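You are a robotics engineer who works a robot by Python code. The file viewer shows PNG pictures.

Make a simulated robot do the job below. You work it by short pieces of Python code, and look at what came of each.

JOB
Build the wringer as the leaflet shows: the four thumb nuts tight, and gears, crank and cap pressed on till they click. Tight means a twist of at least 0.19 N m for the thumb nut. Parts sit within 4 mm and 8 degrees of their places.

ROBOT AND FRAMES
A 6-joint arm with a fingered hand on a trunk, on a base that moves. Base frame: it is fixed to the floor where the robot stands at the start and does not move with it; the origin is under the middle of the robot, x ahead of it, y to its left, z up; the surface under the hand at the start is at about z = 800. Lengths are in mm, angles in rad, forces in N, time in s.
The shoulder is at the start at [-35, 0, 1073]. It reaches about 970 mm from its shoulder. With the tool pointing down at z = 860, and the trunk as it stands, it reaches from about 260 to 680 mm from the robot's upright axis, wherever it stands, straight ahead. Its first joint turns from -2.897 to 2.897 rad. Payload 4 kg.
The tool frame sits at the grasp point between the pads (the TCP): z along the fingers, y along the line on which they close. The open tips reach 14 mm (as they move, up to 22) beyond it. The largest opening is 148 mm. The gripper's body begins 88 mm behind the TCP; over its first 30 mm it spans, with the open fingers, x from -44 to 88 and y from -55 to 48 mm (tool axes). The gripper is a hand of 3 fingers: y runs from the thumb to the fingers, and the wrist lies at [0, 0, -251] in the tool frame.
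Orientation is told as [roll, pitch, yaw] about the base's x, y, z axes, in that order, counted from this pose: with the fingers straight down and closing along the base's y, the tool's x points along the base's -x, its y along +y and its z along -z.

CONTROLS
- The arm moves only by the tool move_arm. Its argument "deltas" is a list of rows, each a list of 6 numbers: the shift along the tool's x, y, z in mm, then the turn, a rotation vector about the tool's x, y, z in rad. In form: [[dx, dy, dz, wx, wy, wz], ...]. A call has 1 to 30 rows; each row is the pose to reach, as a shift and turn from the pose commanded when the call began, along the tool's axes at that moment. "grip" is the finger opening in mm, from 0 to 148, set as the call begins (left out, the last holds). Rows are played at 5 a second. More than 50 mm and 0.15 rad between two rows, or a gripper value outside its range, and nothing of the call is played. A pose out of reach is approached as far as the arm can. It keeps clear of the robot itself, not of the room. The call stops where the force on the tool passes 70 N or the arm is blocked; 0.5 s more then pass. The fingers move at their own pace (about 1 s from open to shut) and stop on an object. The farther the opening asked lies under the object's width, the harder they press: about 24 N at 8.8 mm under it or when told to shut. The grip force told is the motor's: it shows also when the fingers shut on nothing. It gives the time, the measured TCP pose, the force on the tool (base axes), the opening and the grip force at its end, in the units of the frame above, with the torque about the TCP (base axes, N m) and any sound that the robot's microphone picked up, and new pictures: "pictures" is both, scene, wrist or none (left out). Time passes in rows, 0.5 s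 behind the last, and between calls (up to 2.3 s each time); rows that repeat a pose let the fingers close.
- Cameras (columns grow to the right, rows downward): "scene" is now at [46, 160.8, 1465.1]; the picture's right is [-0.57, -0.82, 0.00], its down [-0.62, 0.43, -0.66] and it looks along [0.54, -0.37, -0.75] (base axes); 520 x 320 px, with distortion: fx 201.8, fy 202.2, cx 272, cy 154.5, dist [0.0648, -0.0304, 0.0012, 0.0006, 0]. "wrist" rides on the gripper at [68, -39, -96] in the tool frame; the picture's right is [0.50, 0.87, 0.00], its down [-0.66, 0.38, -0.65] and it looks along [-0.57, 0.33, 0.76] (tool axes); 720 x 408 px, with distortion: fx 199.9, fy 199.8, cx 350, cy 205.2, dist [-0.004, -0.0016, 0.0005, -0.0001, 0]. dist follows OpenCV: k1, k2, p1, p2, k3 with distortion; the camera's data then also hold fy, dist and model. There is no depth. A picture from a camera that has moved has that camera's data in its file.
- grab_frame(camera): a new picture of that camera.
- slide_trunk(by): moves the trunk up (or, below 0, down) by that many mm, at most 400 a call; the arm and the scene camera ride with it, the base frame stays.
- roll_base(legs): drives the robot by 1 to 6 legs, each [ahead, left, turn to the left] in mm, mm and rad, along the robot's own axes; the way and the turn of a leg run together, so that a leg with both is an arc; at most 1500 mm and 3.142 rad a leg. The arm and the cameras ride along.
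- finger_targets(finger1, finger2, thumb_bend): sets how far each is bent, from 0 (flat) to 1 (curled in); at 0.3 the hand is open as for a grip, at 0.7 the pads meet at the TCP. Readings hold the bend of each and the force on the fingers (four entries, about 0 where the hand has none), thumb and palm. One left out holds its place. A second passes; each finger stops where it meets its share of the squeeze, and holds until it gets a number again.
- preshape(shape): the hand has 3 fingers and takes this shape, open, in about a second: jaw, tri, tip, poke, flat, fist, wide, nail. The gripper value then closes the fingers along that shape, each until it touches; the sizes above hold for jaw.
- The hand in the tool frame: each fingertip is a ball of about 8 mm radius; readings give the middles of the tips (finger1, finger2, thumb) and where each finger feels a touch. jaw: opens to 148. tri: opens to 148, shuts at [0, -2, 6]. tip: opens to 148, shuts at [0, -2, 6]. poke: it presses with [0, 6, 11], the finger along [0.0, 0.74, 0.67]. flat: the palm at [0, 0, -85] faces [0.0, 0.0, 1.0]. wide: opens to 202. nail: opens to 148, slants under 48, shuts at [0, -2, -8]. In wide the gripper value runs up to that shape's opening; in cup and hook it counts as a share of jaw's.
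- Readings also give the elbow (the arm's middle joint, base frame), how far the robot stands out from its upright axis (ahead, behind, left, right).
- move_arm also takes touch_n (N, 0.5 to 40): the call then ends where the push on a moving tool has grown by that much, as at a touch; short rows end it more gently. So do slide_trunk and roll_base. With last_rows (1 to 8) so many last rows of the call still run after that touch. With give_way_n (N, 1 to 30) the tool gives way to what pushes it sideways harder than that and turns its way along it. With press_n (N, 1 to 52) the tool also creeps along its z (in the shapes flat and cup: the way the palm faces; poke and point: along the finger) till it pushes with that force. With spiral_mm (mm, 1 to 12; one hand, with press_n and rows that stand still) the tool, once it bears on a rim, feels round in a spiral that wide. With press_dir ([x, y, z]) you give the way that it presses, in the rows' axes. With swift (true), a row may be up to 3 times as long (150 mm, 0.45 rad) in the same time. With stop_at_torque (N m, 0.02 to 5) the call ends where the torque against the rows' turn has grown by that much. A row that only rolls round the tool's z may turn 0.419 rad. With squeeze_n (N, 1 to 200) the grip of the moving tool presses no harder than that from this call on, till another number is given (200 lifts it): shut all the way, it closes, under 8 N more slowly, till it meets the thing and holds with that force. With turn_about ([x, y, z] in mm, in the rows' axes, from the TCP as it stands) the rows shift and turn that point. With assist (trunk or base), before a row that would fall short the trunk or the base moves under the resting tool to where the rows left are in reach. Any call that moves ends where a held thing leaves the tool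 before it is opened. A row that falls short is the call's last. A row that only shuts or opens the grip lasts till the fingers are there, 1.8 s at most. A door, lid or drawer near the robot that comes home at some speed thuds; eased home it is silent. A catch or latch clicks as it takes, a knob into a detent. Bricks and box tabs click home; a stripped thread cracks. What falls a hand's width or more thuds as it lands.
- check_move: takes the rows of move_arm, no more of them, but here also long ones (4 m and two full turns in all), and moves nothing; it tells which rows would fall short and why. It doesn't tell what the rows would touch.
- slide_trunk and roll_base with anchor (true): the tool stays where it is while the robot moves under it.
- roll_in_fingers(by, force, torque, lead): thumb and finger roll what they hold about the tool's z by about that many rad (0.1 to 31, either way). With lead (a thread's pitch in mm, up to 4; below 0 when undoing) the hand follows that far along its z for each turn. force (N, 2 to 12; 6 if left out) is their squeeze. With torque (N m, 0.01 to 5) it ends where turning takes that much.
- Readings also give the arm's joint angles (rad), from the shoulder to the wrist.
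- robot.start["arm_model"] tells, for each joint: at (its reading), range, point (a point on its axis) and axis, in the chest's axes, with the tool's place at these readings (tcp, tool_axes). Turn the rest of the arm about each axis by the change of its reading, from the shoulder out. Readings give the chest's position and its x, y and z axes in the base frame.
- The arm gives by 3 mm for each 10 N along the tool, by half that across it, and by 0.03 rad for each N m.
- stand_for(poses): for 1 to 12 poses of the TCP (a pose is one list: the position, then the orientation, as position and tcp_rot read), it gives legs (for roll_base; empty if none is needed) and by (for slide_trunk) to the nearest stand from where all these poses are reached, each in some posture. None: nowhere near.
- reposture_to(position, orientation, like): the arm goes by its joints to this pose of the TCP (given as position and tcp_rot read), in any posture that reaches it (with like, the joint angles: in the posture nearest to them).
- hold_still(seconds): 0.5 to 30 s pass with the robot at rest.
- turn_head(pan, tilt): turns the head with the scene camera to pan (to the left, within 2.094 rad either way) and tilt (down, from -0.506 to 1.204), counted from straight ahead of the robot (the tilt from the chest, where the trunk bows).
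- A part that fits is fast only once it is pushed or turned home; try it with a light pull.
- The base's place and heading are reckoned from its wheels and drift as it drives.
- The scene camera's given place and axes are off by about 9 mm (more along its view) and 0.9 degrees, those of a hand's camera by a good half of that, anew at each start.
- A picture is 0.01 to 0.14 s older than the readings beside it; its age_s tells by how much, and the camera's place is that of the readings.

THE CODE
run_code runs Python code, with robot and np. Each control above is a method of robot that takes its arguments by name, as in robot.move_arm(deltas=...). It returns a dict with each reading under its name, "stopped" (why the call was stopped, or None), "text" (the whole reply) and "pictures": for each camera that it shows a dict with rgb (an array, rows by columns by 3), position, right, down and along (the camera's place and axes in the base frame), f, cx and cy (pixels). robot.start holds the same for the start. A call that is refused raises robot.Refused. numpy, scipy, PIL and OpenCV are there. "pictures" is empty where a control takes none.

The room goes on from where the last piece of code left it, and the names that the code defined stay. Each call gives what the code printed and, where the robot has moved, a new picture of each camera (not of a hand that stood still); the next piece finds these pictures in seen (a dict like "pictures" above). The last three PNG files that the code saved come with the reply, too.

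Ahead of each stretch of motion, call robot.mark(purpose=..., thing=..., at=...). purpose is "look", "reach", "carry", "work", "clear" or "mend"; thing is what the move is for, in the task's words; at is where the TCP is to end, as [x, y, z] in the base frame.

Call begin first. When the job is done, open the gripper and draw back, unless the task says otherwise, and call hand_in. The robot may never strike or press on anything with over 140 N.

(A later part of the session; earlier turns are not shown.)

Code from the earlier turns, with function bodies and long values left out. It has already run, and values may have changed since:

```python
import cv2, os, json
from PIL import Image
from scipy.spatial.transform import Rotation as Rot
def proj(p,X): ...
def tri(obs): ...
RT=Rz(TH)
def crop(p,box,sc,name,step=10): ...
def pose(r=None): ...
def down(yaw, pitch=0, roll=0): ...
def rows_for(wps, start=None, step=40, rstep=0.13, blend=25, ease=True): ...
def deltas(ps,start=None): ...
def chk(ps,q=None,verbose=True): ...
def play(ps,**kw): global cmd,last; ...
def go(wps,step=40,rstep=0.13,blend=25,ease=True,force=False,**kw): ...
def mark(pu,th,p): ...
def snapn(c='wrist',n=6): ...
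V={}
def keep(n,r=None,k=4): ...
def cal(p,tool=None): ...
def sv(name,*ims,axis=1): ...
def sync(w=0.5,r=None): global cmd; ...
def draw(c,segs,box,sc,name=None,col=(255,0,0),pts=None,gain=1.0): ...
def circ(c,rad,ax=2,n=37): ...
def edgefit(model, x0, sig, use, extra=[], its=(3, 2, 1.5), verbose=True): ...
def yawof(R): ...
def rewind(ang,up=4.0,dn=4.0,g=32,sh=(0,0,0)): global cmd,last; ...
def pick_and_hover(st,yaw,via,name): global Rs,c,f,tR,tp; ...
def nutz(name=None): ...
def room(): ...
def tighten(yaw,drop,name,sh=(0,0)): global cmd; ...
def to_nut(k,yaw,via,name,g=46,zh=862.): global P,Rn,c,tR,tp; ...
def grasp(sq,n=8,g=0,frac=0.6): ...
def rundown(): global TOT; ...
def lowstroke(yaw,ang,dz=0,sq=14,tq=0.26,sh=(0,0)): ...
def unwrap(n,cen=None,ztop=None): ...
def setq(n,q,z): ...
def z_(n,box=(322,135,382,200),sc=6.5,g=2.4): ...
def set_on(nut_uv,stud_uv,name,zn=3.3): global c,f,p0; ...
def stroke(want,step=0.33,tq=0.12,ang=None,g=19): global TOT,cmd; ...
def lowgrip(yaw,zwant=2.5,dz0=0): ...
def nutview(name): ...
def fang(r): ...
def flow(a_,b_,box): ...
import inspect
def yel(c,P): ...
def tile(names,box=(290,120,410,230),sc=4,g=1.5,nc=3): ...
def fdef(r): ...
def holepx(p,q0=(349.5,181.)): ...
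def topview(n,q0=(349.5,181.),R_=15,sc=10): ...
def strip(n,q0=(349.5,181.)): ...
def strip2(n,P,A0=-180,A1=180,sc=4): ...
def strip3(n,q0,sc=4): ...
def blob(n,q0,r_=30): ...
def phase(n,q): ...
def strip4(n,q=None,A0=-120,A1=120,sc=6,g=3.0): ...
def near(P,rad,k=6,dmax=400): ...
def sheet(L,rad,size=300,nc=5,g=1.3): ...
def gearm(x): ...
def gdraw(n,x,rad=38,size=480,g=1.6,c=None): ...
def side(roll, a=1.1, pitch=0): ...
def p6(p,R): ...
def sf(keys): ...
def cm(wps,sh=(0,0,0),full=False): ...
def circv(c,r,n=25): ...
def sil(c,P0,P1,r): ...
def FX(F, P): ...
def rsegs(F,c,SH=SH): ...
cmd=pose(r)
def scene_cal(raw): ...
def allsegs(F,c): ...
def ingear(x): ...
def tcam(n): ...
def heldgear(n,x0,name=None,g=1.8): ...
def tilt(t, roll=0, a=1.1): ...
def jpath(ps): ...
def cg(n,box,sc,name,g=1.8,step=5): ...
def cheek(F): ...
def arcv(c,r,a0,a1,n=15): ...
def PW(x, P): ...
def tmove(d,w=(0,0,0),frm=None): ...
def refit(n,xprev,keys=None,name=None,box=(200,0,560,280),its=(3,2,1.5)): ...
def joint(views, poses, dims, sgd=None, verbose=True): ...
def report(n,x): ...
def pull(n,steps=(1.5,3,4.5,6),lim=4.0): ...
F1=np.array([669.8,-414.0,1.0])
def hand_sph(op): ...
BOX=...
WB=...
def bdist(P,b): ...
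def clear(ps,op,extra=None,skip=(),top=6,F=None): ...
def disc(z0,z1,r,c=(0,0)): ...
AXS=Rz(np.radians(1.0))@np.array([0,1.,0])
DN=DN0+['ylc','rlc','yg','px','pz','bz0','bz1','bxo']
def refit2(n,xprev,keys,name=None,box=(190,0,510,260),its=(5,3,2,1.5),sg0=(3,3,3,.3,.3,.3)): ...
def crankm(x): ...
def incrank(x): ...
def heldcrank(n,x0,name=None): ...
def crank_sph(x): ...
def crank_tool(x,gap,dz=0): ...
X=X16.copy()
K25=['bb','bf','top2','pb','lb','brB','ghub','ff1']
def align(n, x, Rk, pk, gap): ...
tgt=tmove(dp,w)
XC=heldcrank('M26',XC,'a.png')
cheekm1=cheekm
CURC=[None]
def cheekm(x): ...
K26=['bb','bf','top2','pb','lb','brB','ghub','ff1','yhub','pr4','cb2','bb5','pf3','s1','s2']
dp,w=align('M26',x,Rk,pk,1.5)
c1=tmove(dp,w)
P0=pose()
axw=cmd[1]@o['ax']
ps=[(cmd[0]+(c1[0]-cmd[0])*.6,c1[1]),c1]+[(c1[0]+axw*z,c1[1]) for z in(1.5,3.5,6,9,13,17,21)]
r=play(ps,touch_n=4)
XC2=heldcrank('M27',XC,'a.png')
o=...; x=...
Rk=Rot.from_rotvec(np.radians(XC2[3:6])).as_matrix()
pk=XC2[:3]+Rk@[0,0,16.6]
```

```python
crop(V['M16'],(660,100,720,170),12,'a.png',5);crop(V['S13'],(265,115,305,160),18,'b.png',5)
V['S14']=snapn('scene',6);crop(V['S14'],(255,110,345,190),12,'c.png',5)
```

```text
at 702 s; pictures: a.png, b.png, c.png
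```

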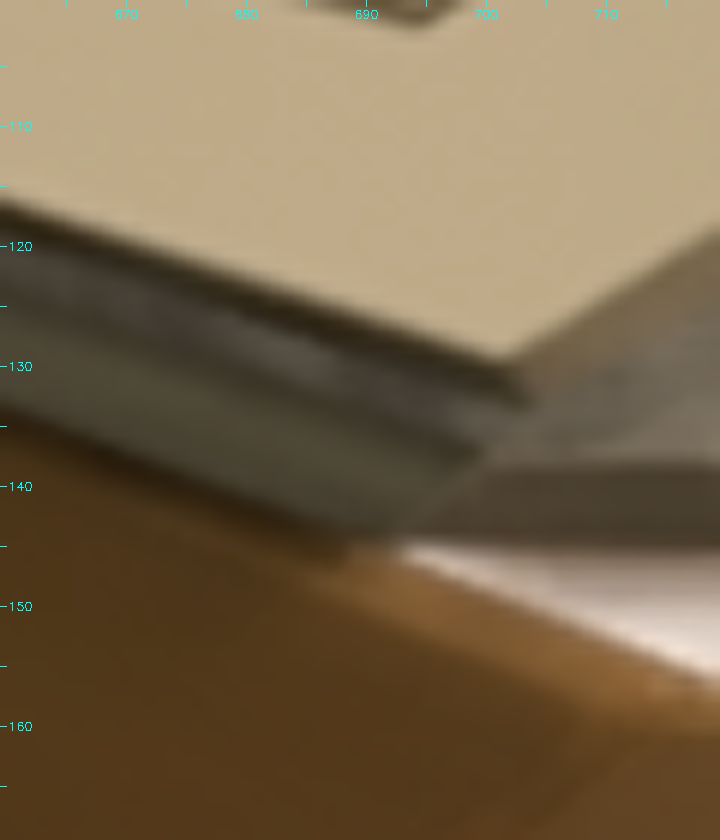

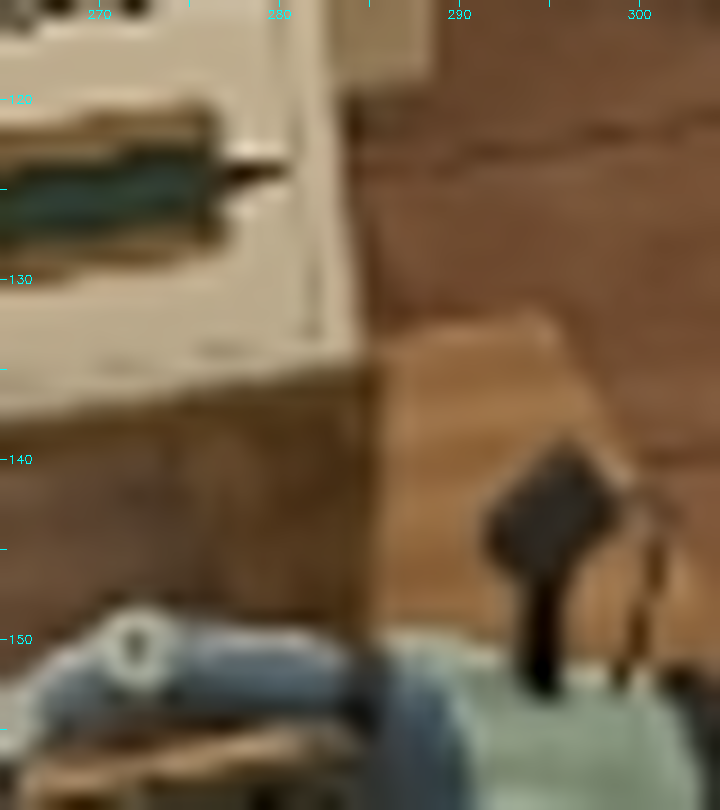

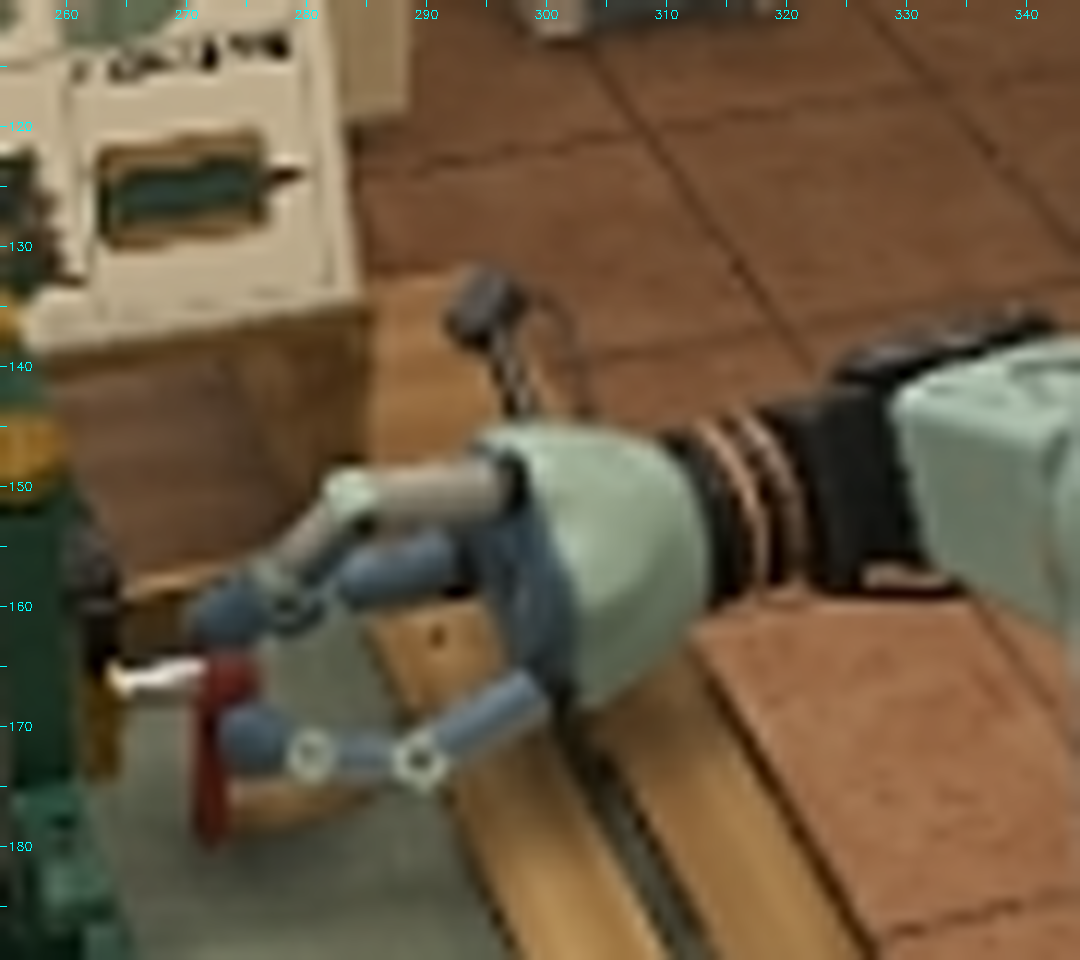

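```python
S=scene_cal(V['S13'])
Pl,res=tri([(cal(V['M16']),701.5,129.3),(S,284.6,134.3)]);print('leaflet corner',Pl.round(1),res)
tp,tR=pose();cam=tp+tR@np.array([68,-39,-96.]);print('camera now',cam.round(1),'at the end',(cam+axw*27).round(1))
S=scene_cal(V['S14']);q=proj(S,cam);print(q)
for P in([88,-55,-95],[88,-34,-95],[80,-46,-110],[85,-49,-112]): print(P,(tp+tR@np.array(P)+axw*27).round(1),proj(S,tp+tR@np.array(P)).round(1))
```

```text
leaflet corner [ 790.1 -561.7  944. ] [array([ 2.2, -0.7]), array([-0. ,  0.1])]
camera now [ 746.5 -578.2  950.4] at the end [ 745.9 -551.2  950.3]
[[291.777 138.966]]
[88, -55, -95] [ 766.1 -547.7  965.7] [[289.5 133. ]]
[88, -34, -95] [ 765.8 -549.7  944.8] [[289.7 137.1]]
[80, -46, -110] [ 758.8 -563.9  958.3] [[293.9 134.9]]
[85, -49, -112] [ 764.  -565.3  961.3] [[293.8 133.5]]
at 702 s; pictures: none, as the robot has not moved
```

```python
WB['stand']=(788,985,-563,-140,812,944)
src=inspect.getsource(clear).replace('[772,0,947]','[788,0,944]');exec(src)
axt=[float(a) for a in o['ax']]
r=play([tmove((-0.3,0,0))]*12,press_n=10,press_dir=axt)
print('advance %.1f'%((pose()[0]-P0[0])@axw),r['fingertips'],r['finger forces'])
keep('M28',k=8);XC2=heldcrank('M28',XC2,'a.png')
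CURC[0]=cal(V['M28']);x,o=refit2('M28',x,['bb','bf','pb','lb','brB','ghub','pr4','cb2','bb5'],'b.png',box=(170,0,530,280),sg0=(3,3,3,.5,.5,.5))
Rk=Rot.from_rotvec(np.radians(XC2[3:6])).as_matrix();pk=XC2[:3]+Rk@[0,0,16.6];_=align('M28',x,Rk,pk,-28)
```

```text
t=704.4 p [ 672.4 -463.3  904.8] rpy [ -84.6   -1.3 -177.3] F [ 1.3 -6.8  0.3] M [-0.01 -0.01 -0.02] open 20.0 gf 12.8 stop: None
    mean force: [1.61, -2.03, 0.33]
    touch: [[11.2, 10.2, 5.9], [-11.7, 10.9, 6.7], [-1.6, -8.6, 4.2]]
    joints allow a turn about the tool's z of: [2.094, -3.84]
    heard: snap
advance 33.1 [[14.9, 11.8, 6.0], [-17.4, 12.8, 6.2], [-0.3, -14.0, 4.5]] [14.7, 14.2, 0.1, 0.1, 8.4, 0.1]
M28 cam in tool [ 66.5 -39.  -96.6] tips [[14.9, 11.8, 6.0], [-17.4, 12.8, 6.2], [-0.3, -14.0, 4.5]] [0.64, 0.63, 0.66]
x [-1.19  5.36 -1.21  5.88  2.66 -3.13] 
sd [0.43 0.29 0.68 0.44 0.32 0.27]
{'bore': (30, 0.27, 0.56), 'a2': (14, 0.04, 0.53), 'h1': (24, 0.01, 0.08), 'lowA': (3, -1.76, 0.48), 'bossA': (7, -0.13, 0.36)}
M28 U [ 669.6 -445.8  949.3] tool [ -3.  -45.9  13.4]
M28 L [ 671.2 -476.1  900. ] tool [ -1.7   6.  -12.2]
   pose [ 669.55 -414.16    0.98   -0.13    0.01    0.99] axis in tool [ 0.031 -0.093  0.995]
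move [ 0.  -0.3  0.5] turn [-0.5 -0.9  1.9] part bottom to shaft end (part axes) [  0.   -0.5 -27.6]
at 704 s; pictures: scene, wrist, a.png, b.png
```

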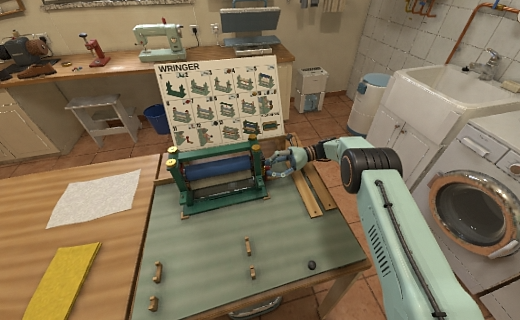

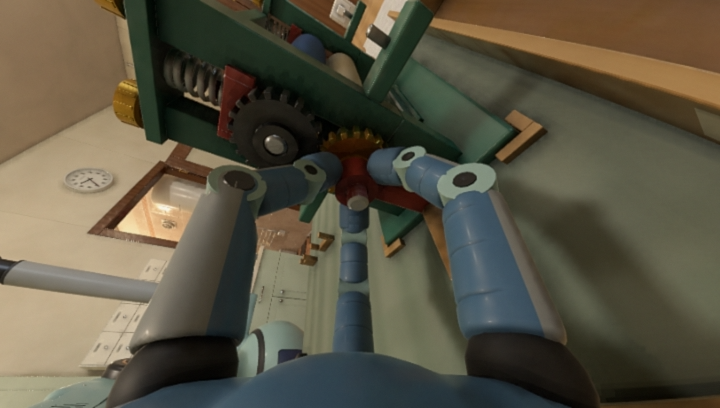

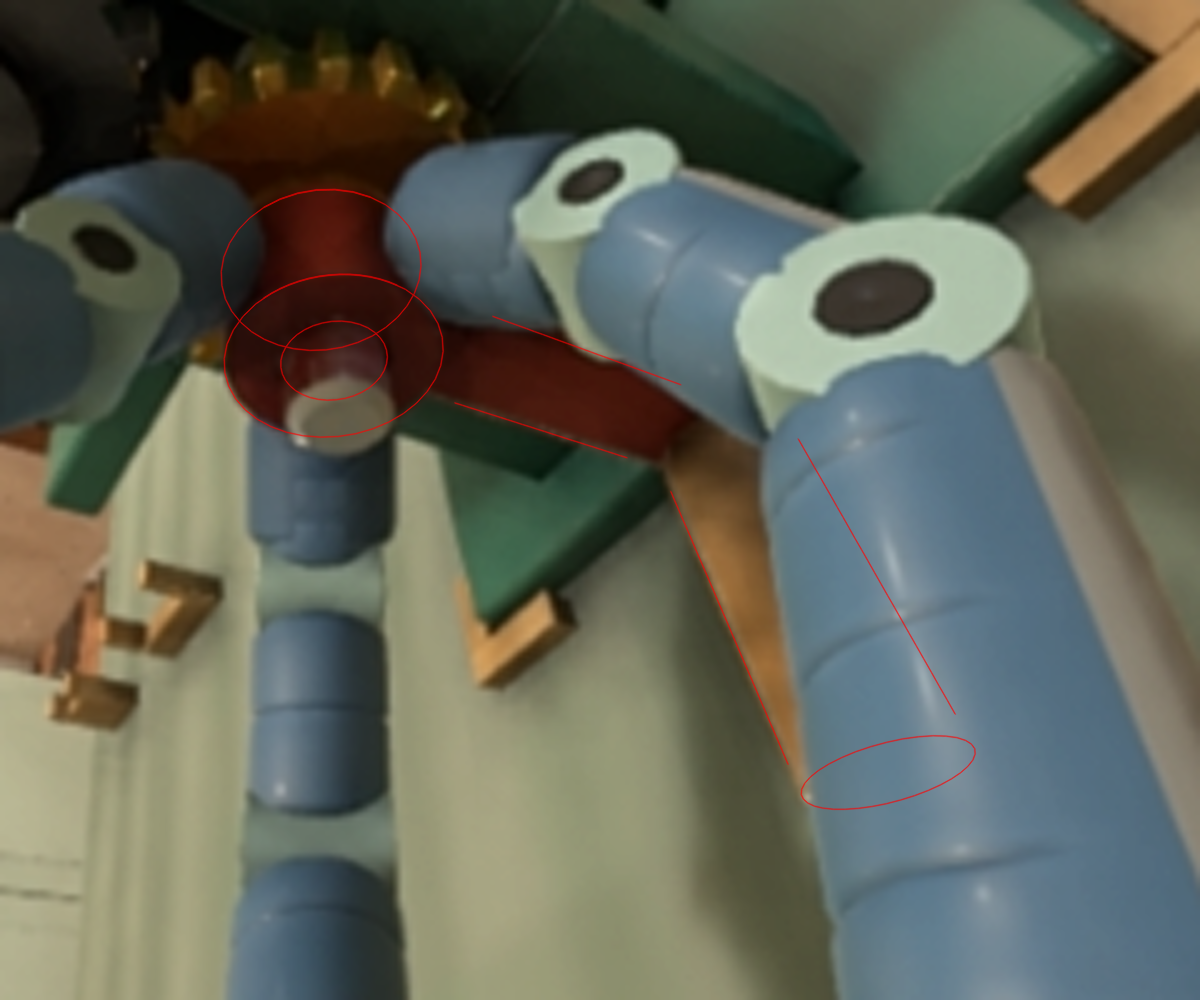

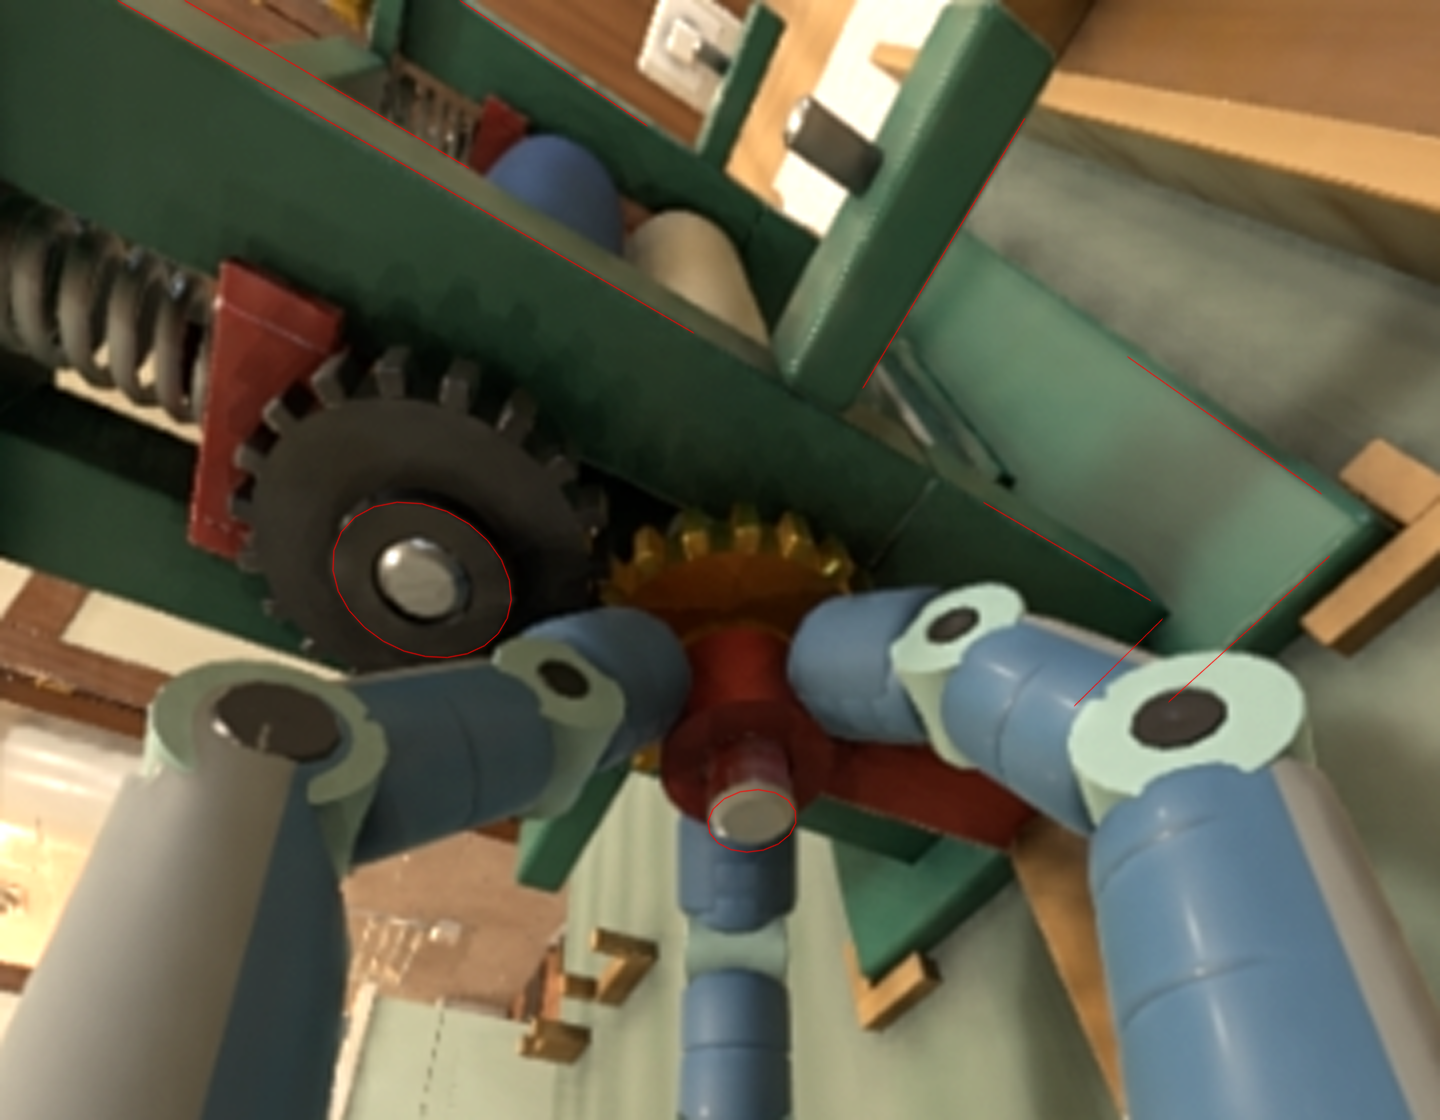

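```python
c0=cmd;Pa=pose()
r=play([(c0[0]-axw*z,c0[1]) for z in(2.5,5,7.2)])
F=RT.T@np.array(r['contact_force']);print('moved %.1f pull %.1f'%((pose()[0]-Pa[0])@axw,F@axw))
keep('M29',k=6);sv('a.png',*[cv2.resize(np.clip(V[n]['rgb'][120:230,300:440]*1.6,0,255).astype(np.uint8),None,fx=5,fy=5,interpolation=cv2.INTER_CUBIC) for n in('M28','M29')])
Image.fromarray(sheet([t for t in near((340,-507,820),12,40) if t[1][0]=='M'][:5],16,g=2.0)).save('b.png')
```

```text
t=705.5 p [ 671.8 -464.9  905.1] rpy [ -84.7   -1.1 -176.8] F [ 1.7  4.6 -0.2] M [ 0.08 -0.   -0.07] open 19.3 gf 12.8 stop: None
    touch: [[11.4, 10.0, 5.8], [-12.2, 11.2, 5.5], [-0.8, -9.0, 5.9]]
    joints allow a turn about the tool's z of: [2.094, -3.84]
moved -1.6 pull 4.6
M29 cam in tool [ 68.1 -38.3 -96. ] tips [[15.9, 12.1, 6.4], [-17.4, 12.8, 6.2], [-0.3, -14.0, 4.5]] [0.64, 0.63, 0.66]
at 706 s; pictures: scene, wrist, a.png, b.png
```

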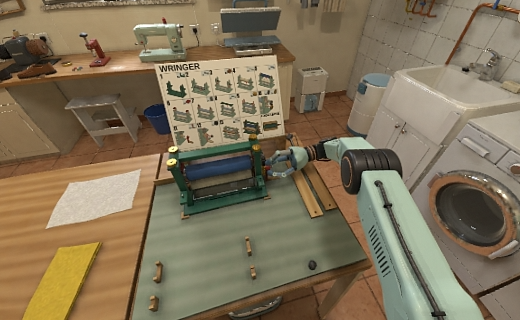

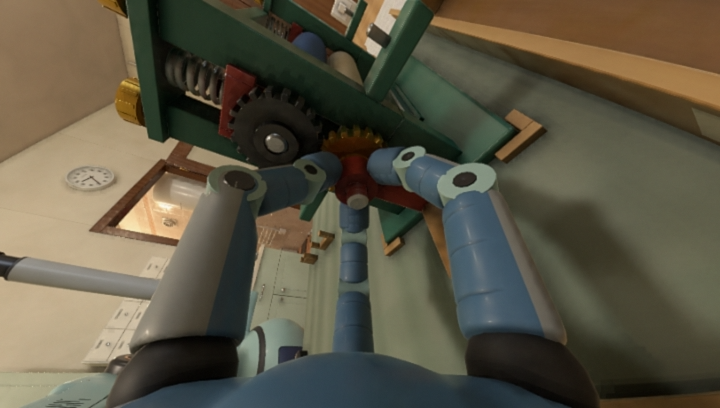

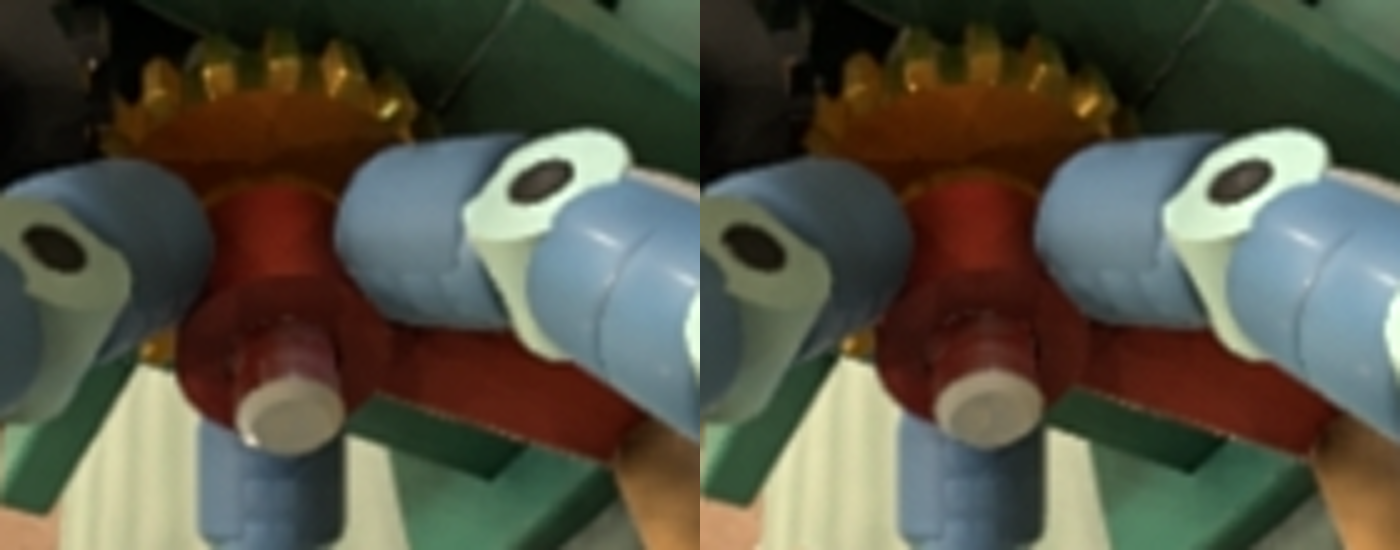

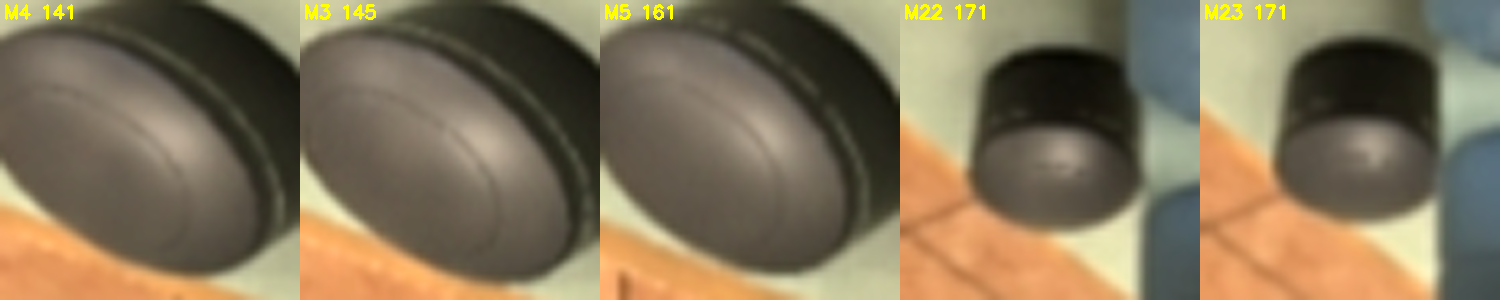

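```python
def capm(x):
    u,v,zt,r_=x;m={'top':circ((u,v,zt),r_),'bot':circ((u,v,812.3),r_)}
    return m
def capfit(names,x0):
    cs_=[cal(V[n]) for n in names]
    def model(x):
        m={}
        for i,c in enumerate(cs_):
            a,b=sil(c,np.array([x[0],x[1],814.]),np.array([x[0],x[1],x[2]-2]),x[3]);m['a%d'%i]=a;m['b%d'%i]=b
            cd=np.arctan2(*(c['position']-[x[0],x[1],0])[[1,0]]);A=cd+np.radians(np.linspace(-55,55,11))
            m['n%d'%i]=np.c_[x[0]+x[3]*np.cos(A),x[1]+x[3]*np.sin(A),np.full(11,812.3)]
            m['t%d'%i]=np.c_[x[0]+x[3]*np.cos(A),x[1]+x[3]*np.sin(A),np.full(11,x[2])]
        return m
    x=edgefit(model,x0,[2,2,2,1],[(c,k+str(i)) for i,c in enumerate(cs_) for k in 'abnt'],its=(3,2,1.5));return x
xk=capfit(['M2','M3','M21','M22'],[340,-506.5,826,11])
ims=[]
for n in('M3','M22'):
    c=cal(V[n]);q=proj(c,(xk[0],xk[1],820))[0].astype(int);ims.append(draw(c,list(capm(xk).values()),(q[0]-40,q[1]-40,q[0]+40,q[1]+40),8,gain=1.8))
sv('a.png',*ims)
BOX['crank']=(-13,13,-51,-34,823,913);BOX['chandle']=(-10,10,-93,-42,823,843);WB.pop('handle')
W=[(np.array([672.5,-505,906.]),cmd[1]),(np.array([590,-520,935.]),tilt(55,0)),(np.array([400,-510,905.]),tilt(5,0)),(np.r_[xk[:2],862],down(-180))]
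ps=rows_for(W,None,44,.135,24);chk(ps);jpath(ps);clear(ps[1:],38);print(robot.check_move(deltas=deltas(ps+[(np.r_[xk[:2],827],down(-180))]))['text'])
```

```text
x [ 340.25 -508.12  824.69   10.96] 
sd [0.09 0.07 0.13 0.06]
{'a0': (3, -0.36, 0.17), 'b0': (3, -0.87, 0.03), 'n0': (11, -0.39, 0.29), 't0': (9, -0.71, 0.73), 'a1': (4, 0.46, 0.07), 'b1': (5, -0.09, 0.16), 'n1': (9, 0.97, 0.1), 't1': (10, 0.29, 0.28), 'a2': (2, 0.74, 0.34), 'b2': (3, -0.05, 0.12), 'n2': (11, 0.41, 0.09), 't2': (9, -0.23, 0.31), 'a3': (3, 0.24, 0.23), 'b3': (3, -0.3, 0.02), 'n3': (11, 0.49, 0.48), 't3': (9, 0.0, 0.18)}
rows 14 ik err 0.0 margins [2.52 0.83 0.06 1.55 0.18 1.32] qend [-0.08  0.11  0.    2.5  -0.04  0.36  1.68]
max joint step [0.08 0.15 0.   0.2  0.2  0.14 0.24] min [-0.08  0.1   0.    0.82 -0.04  0.36  0.73] max [0.35 1.23 0.   2.5  1.32 1.83 1.68]
clearance: ['shaftL 5 (row 0, [23. 13.  6.])', 'crank 5 (row 0, [23. 13.  6.])', 'gearU 15 (row 0, [  0. -27.   6.])', 'gearL 17 (row 0, [  0. -27.   6.])', 'leaflet 25 (row 0, [  72.  -42. -100.])', 'stand 27 (row 0, [  72.  -42. -100.])']
every row is in reach
fingertips at the last pose, as now bent (base frame): [[493.0, -393.0, 821.0], [461.0, -404.0, 821.0], [469.0, -373.0, 822.0]]
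at 706 s; pictures: scene, wrist, a.png
```

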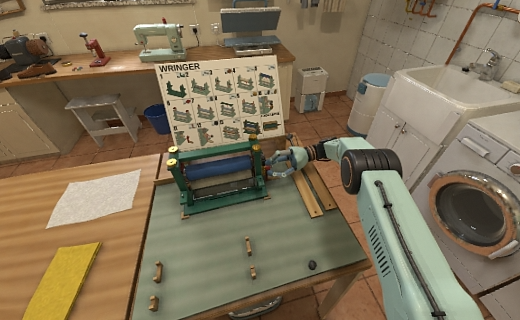

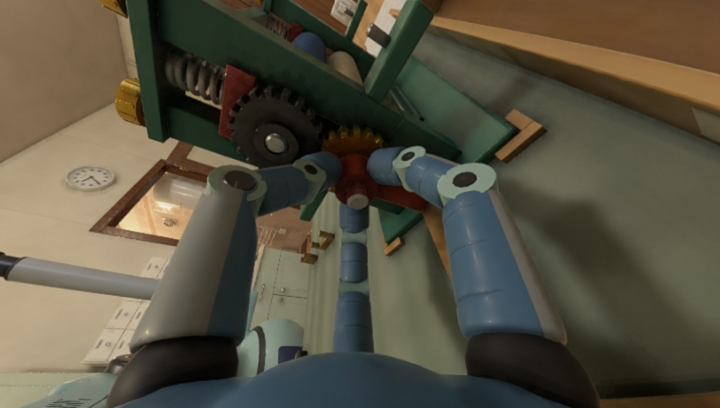

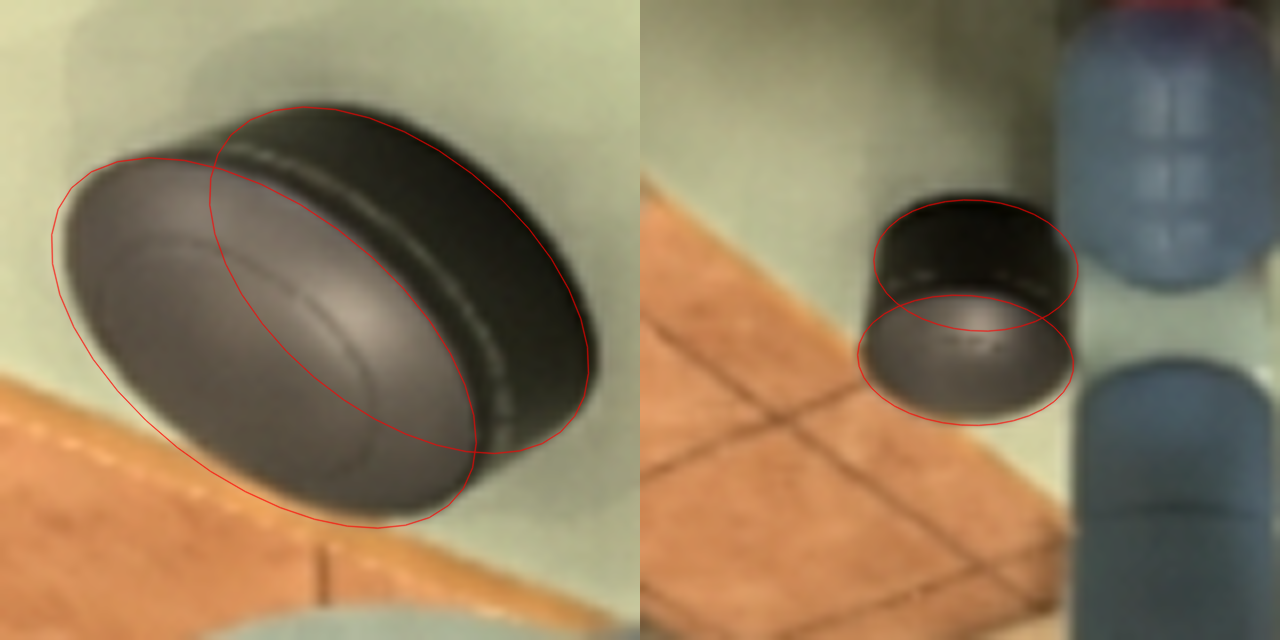

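```python
mark('clear','crank',W[0][0])
r=play([(cmd[0]+axw*1.5,cmd[1])]*2,grip=38);print(r['finger forces'],r['fingertips']);sync(0.9)
W=[(np.array([672.5,-507,906.]),cmd[1]),(np.array([590,-522,935.]),tilt(55,0)),(np.array([400,-510,905.]),tilt(5,0)),(np.r_[340.8,-508,860],down(-180))]
ps=rows_for(W,None,44,.135,24);clear(ps,38,top=3)
if max(r['finger forces'])<1:
    mark('reach','cap',[340.8,-508,827])
    r=play(ps)
    keep('M30',k=6);xk=capfit(['M30'],[340.8,-508,824.7,10.8])
    c=cal(V['M30']);q=proj(c,(xk[0],xk[1],820))[0].astype(int);draw(c,list(capm(xk).values()),(q[0]-40,q[1]-40,q[0]+40,q[1]+40),10,'a.png',gain=1.8)
V['S15']=snapn('scene',4)
```

```text
t=706.4 p [ 672.9 -466.7  903.9] rpy [ -84.6   -1.2 -176.7] F [ 1.3 -0.3 -0.1] M [ 0.    0.   -0.02] open 40.3 gf 0.0 stop: None
    joints allow a turn about the tool's z of: [2.094, -3.84]
[0.0, 0.0, 0.0, 0.1, 0.0, 0.0] [[23.7, 14.8, 5.8], [-24.5, 14.8, 5.8], [-0.1, -26.1, 4.6]]
clearance: ['crank 1 (row 0, [-23.  13.   6.])', 'shaftL 7 (row 0, [-23.  13.   6.])', 'gearU 8 (row 0, [  0. -27.   6.])']
t=709.7 p [ 337.7 -506.5  860. ] rpy [ -0.1  -0.1 179.9] F [ 0.   0.1 -0.1] M [0.01 0.01 0.03] open 37.7 gf 0.1 stop: None
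    joints allow a turn about the tool's z of: [1.222, -4.712]
M30 cam in tool [ 69.6 -38.9 -95.4] tips [[24.3, 13.6, 6.1], [-23.6, 13.4, 6.1], [0.1, -27.3, 5.9]] [0.6, 0.6, 0.6]
x [ 339.86 -507.    826.13   10.56] 
sd [0.25 0.23 0.45 0.24]
{'a0': (3, 0.37, 0.58), 'b0': (3, 0.01, 0.17), 'n0': (11, 0.02, 0.08), 't0': (11, 0.12, 0.45)}
at 710 s; pictures: scene, wrist, a.png
```

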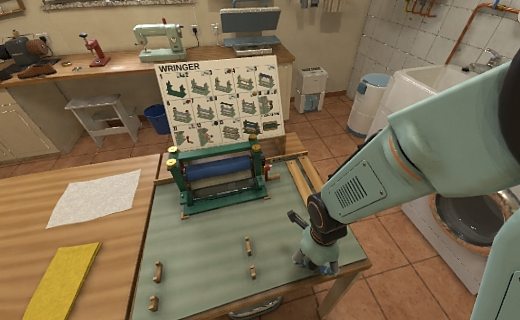

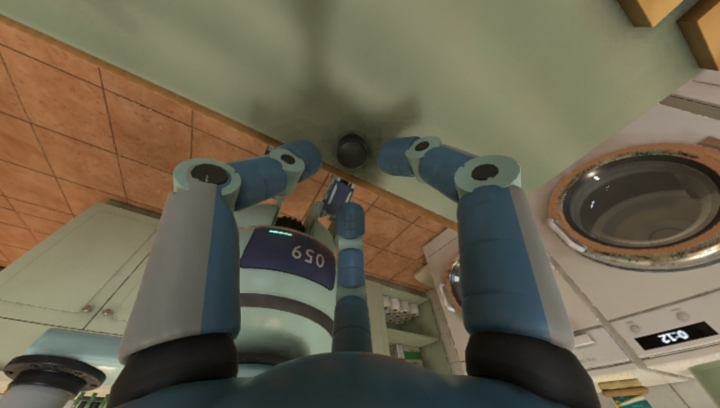

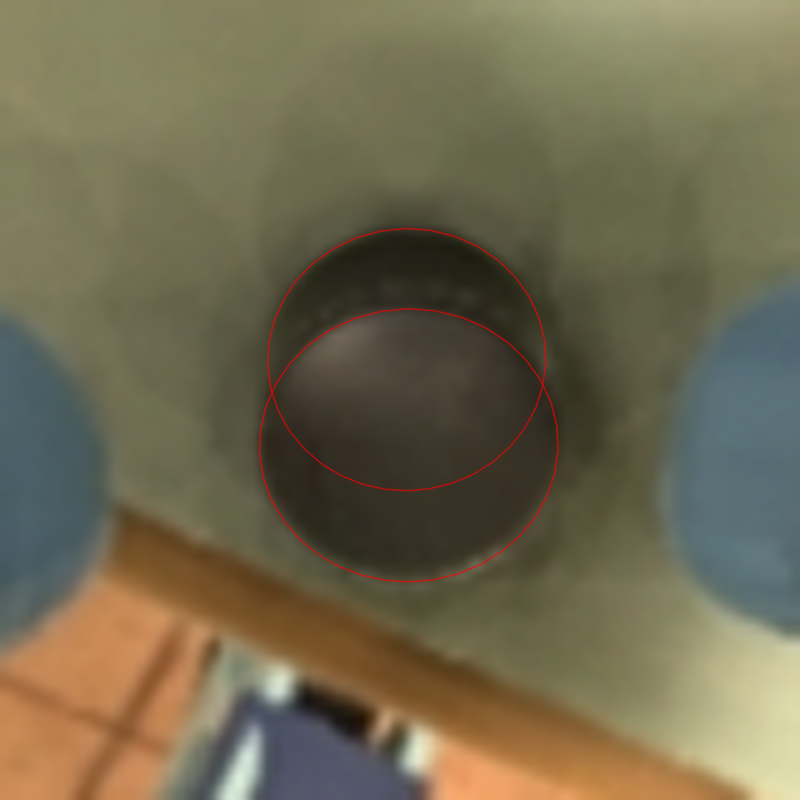

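```python
P=np.array([xk[0],xk[1],827.6])+np.r_[(cmd[0]-pose()[0])[:2]*.9,0]
r=go([(P,down(-180))],step=15,grip=32)
keep('M31',k=6);xk2=capfit(['M31'],xk);print('rel',np.round(np.r_[xk2[:2],xk2[2]]-pose()[0],1))
c=cal(V['M31']);q=proj(c,(xk2[0],xk2[1],820))[0].astype(int);draw(c,list(capm(xk2).values()),(q[0]-45,q[1]-45,q[0]+45,q[1]+45),10,'a.png',gain=1.8);
```

```text
rows 4 ik err 0.0 margins [2.78 1.6  0.06 2.81 1.67 1.31] qend [-0.08  0.22  0.    2.5  -0.05  0.25  1.69]
t=710.8 p [ 341.5 -507.8  828.3] rpy [ -0.1  -0.2 179.9] F [-0.5  0.5 -0.6] M [-0.02  0.03  0.  ] open 31.1 gf 0.0 stop: None
    joints allow a turn about the tool's z of: [1.222, -4.712]
M31 cam in tool [ 67.7 -38.4 -96.6] tips [[21.0, 11.8, 6.4], [-21.2, 12.5, 6.4], [0.1, -24.0, 5.5]] [0.62, 0.61, 0.62]
x [ 340.28 -508.16  825.84   11.16] 
sd [0.23 0.17 0.31 0.19]
{'a0': (3, 0.05, 0.43), 'b0': (2, -0.05, 0.15), 'n0': (11, -0.02, 0.12), 't0': (11, 0.12, 0.48)}
rel [-1.3 -0.3 -2.5]
at 711 s; pictures: scene, wrist, a.png
```

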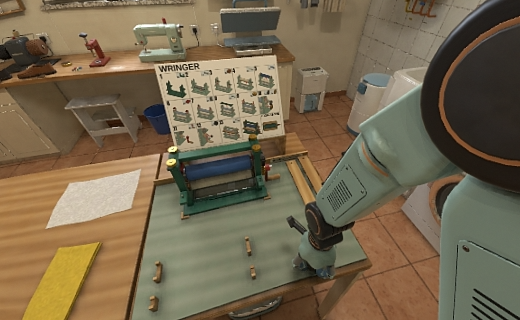

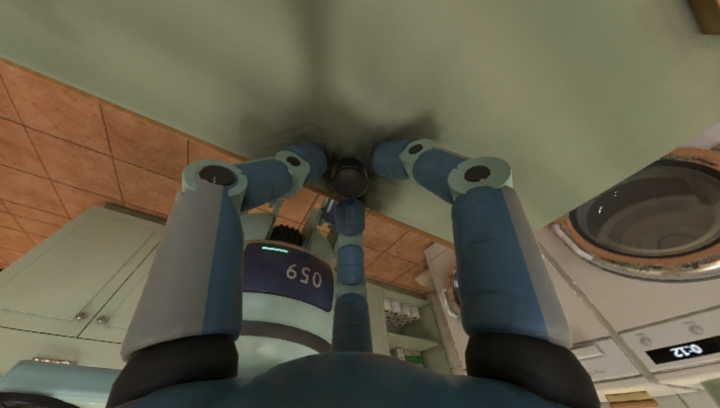

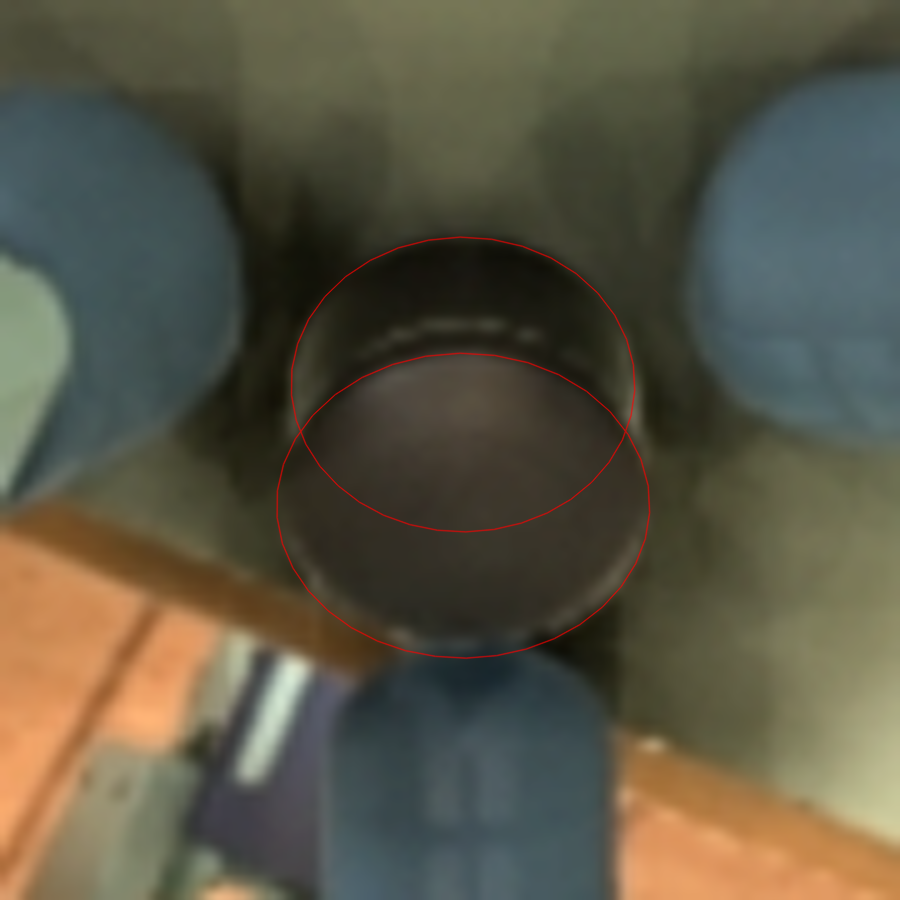

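```python
pc,Rc=cmd
r=play([(pc+[-0.8,-0.1,-1.2],Rc)]*6,grip=0,squeeze_n=10);print(r['fingertips'],r['finger forces'],fdef(r))
def incap(x,c):
    R_=Rot.from_rotvec(np.radians([x[3],x[4],0])).as_matrix();T_=lambda P:np.array(P,float)@R_.T+x[:3];r_=10.8;m={}
    def arc(a0,a1,z,rr=r_,n=9): A=np.radians(np.linspace(a0,a1,n));return T_(np.c_[rr*np.cos(A),rr*np.sin(A),np.full(n,z)])
    m['n']=arc(-55,-5,13.4);m['t']=arc(-60,0,0,10.6);m['s1']=arc(62,108,0,10.6,7);m['s2']=arc(192,238,0,10.6,7);m['top']=arc(0,360,0,10.6,37);m['bot']=arc(0,360,13.4,r_,37);return m
def heldcap(n,x0,name=None,sg=(1.5,1.5,.5,2,2)):
    c=tcam(n);x=edgefit(lambda x:incap(x,c),x0,sg,[(c,k) for k in('n','t','s1','s2')],its=(2.5,1.5,1.5))
    if name: m=incap(x,c);draw(c,[m['top'],m['bot']],(305,135,395,225),10,name,gain=2.2)
    return x
keep('M32',k=10);XK0=heldcap('M32',[0,0,1.3,0,0],'b.png',(1.5,1.5,.7,.2,.2))
if min(np.array(r['finger forces'])[[0,1,4]])>4:
    mark('carry','cap',FX(F1,(0,-66,900)))
    pc,Rc=cmd
    r=play([(pc+[dz*.15,0,dz],Rc) for dz in(6,17,30)]);print(r['fingertips'],r['finger forces'],fdef(r))
keep('M33',k=10);XK=heldcap('M33',XK0,'a.png')
```

```text
t=712.4 p [ 339.9 -507.9  826.6] rpy [ -0.1  -0.2 179.9] F [-0.4 -0.2  0. ] M [ 0.02 -0.02 -0.01] open 17.4 gf 8.0 stop: None
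    mean force: [0.1, -0.1, 0.37]
    touch: [[9.4, 6.4, 4.6], [-9.0, 6.2, 4.3], [0.3, -9.1, 4.0]]
    joints allow a turn about the tool's z of: [1.222, -4.712]
[[14.9, 9.1, 4.9], [-14.0, 8.1, 5.8], [0.1, -15.4, 4.7]] [5.9, 6.0, 0.0, 0.1, 5.7, 0.0] [ 0.4 -0.   0.1]
M32 cam in tool [ 68.9 -39.  -96.1] tips [[14.9, 9.1, 4.9], [-14.0, 8.1, 5.8], [0.1, -15.4, 4.7]] [0.65, 0.66, 0.66]
x [0.45 1.13 1.23 0.08 0.12] 
sd [0.27 0.2  0.52 0.22 0.25]
{'n': (9, -0.23, 0.13), 't': (9, 0.31, 0.16), 's1': (5, 0.13, 0.22), 's2': (6, 0.11, 0.57)}
t=713.5 p [ 345.1 -507.2  857.4] rpy [ -0.1  -0.1 179.9] F [ 0.4 -0.4 -0.9] M [ 0.05  0.   -0.02] open 18.0 gf 9.3 stop: None
    touch: [[11.0, 6.0, 4.2], [-8.7, 5.9, 3.8], [-0.2, -9.1, 4.2]]
    joints allow a turn about the tool's z of: [1.222, -4.712]
[[14.9, 9.1, 4.9], [-12.8, 7.0, 5.0], [0.1, -15.4, 4.7]] [8.1, 8.6, 0.1, 0.0, 7.5, 0.1] [0.4 0.3 0.1]
M33 cam in tool [ 69.5 -38.6 -96.9] tips [[14.9, 9.1, 4.9], [-12.8, 7.0, 5.0], [0.1, -15.4, 4.7]] [0.65, 0.66, 0.66]
x [ 1.15  1.64  0.9   0.18 -3.19] 
sd [0.32 0.23 0.47 1.59 1.52]
{'n': (9, 0.01, 0.06), 't': (7, -0.04, 0.8), 's1': (7, -0.08, 0.04), 's2': (7, -0.2, 0.49)}
at 713 s; pictures: scene, wrist, b.png, a.png
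```

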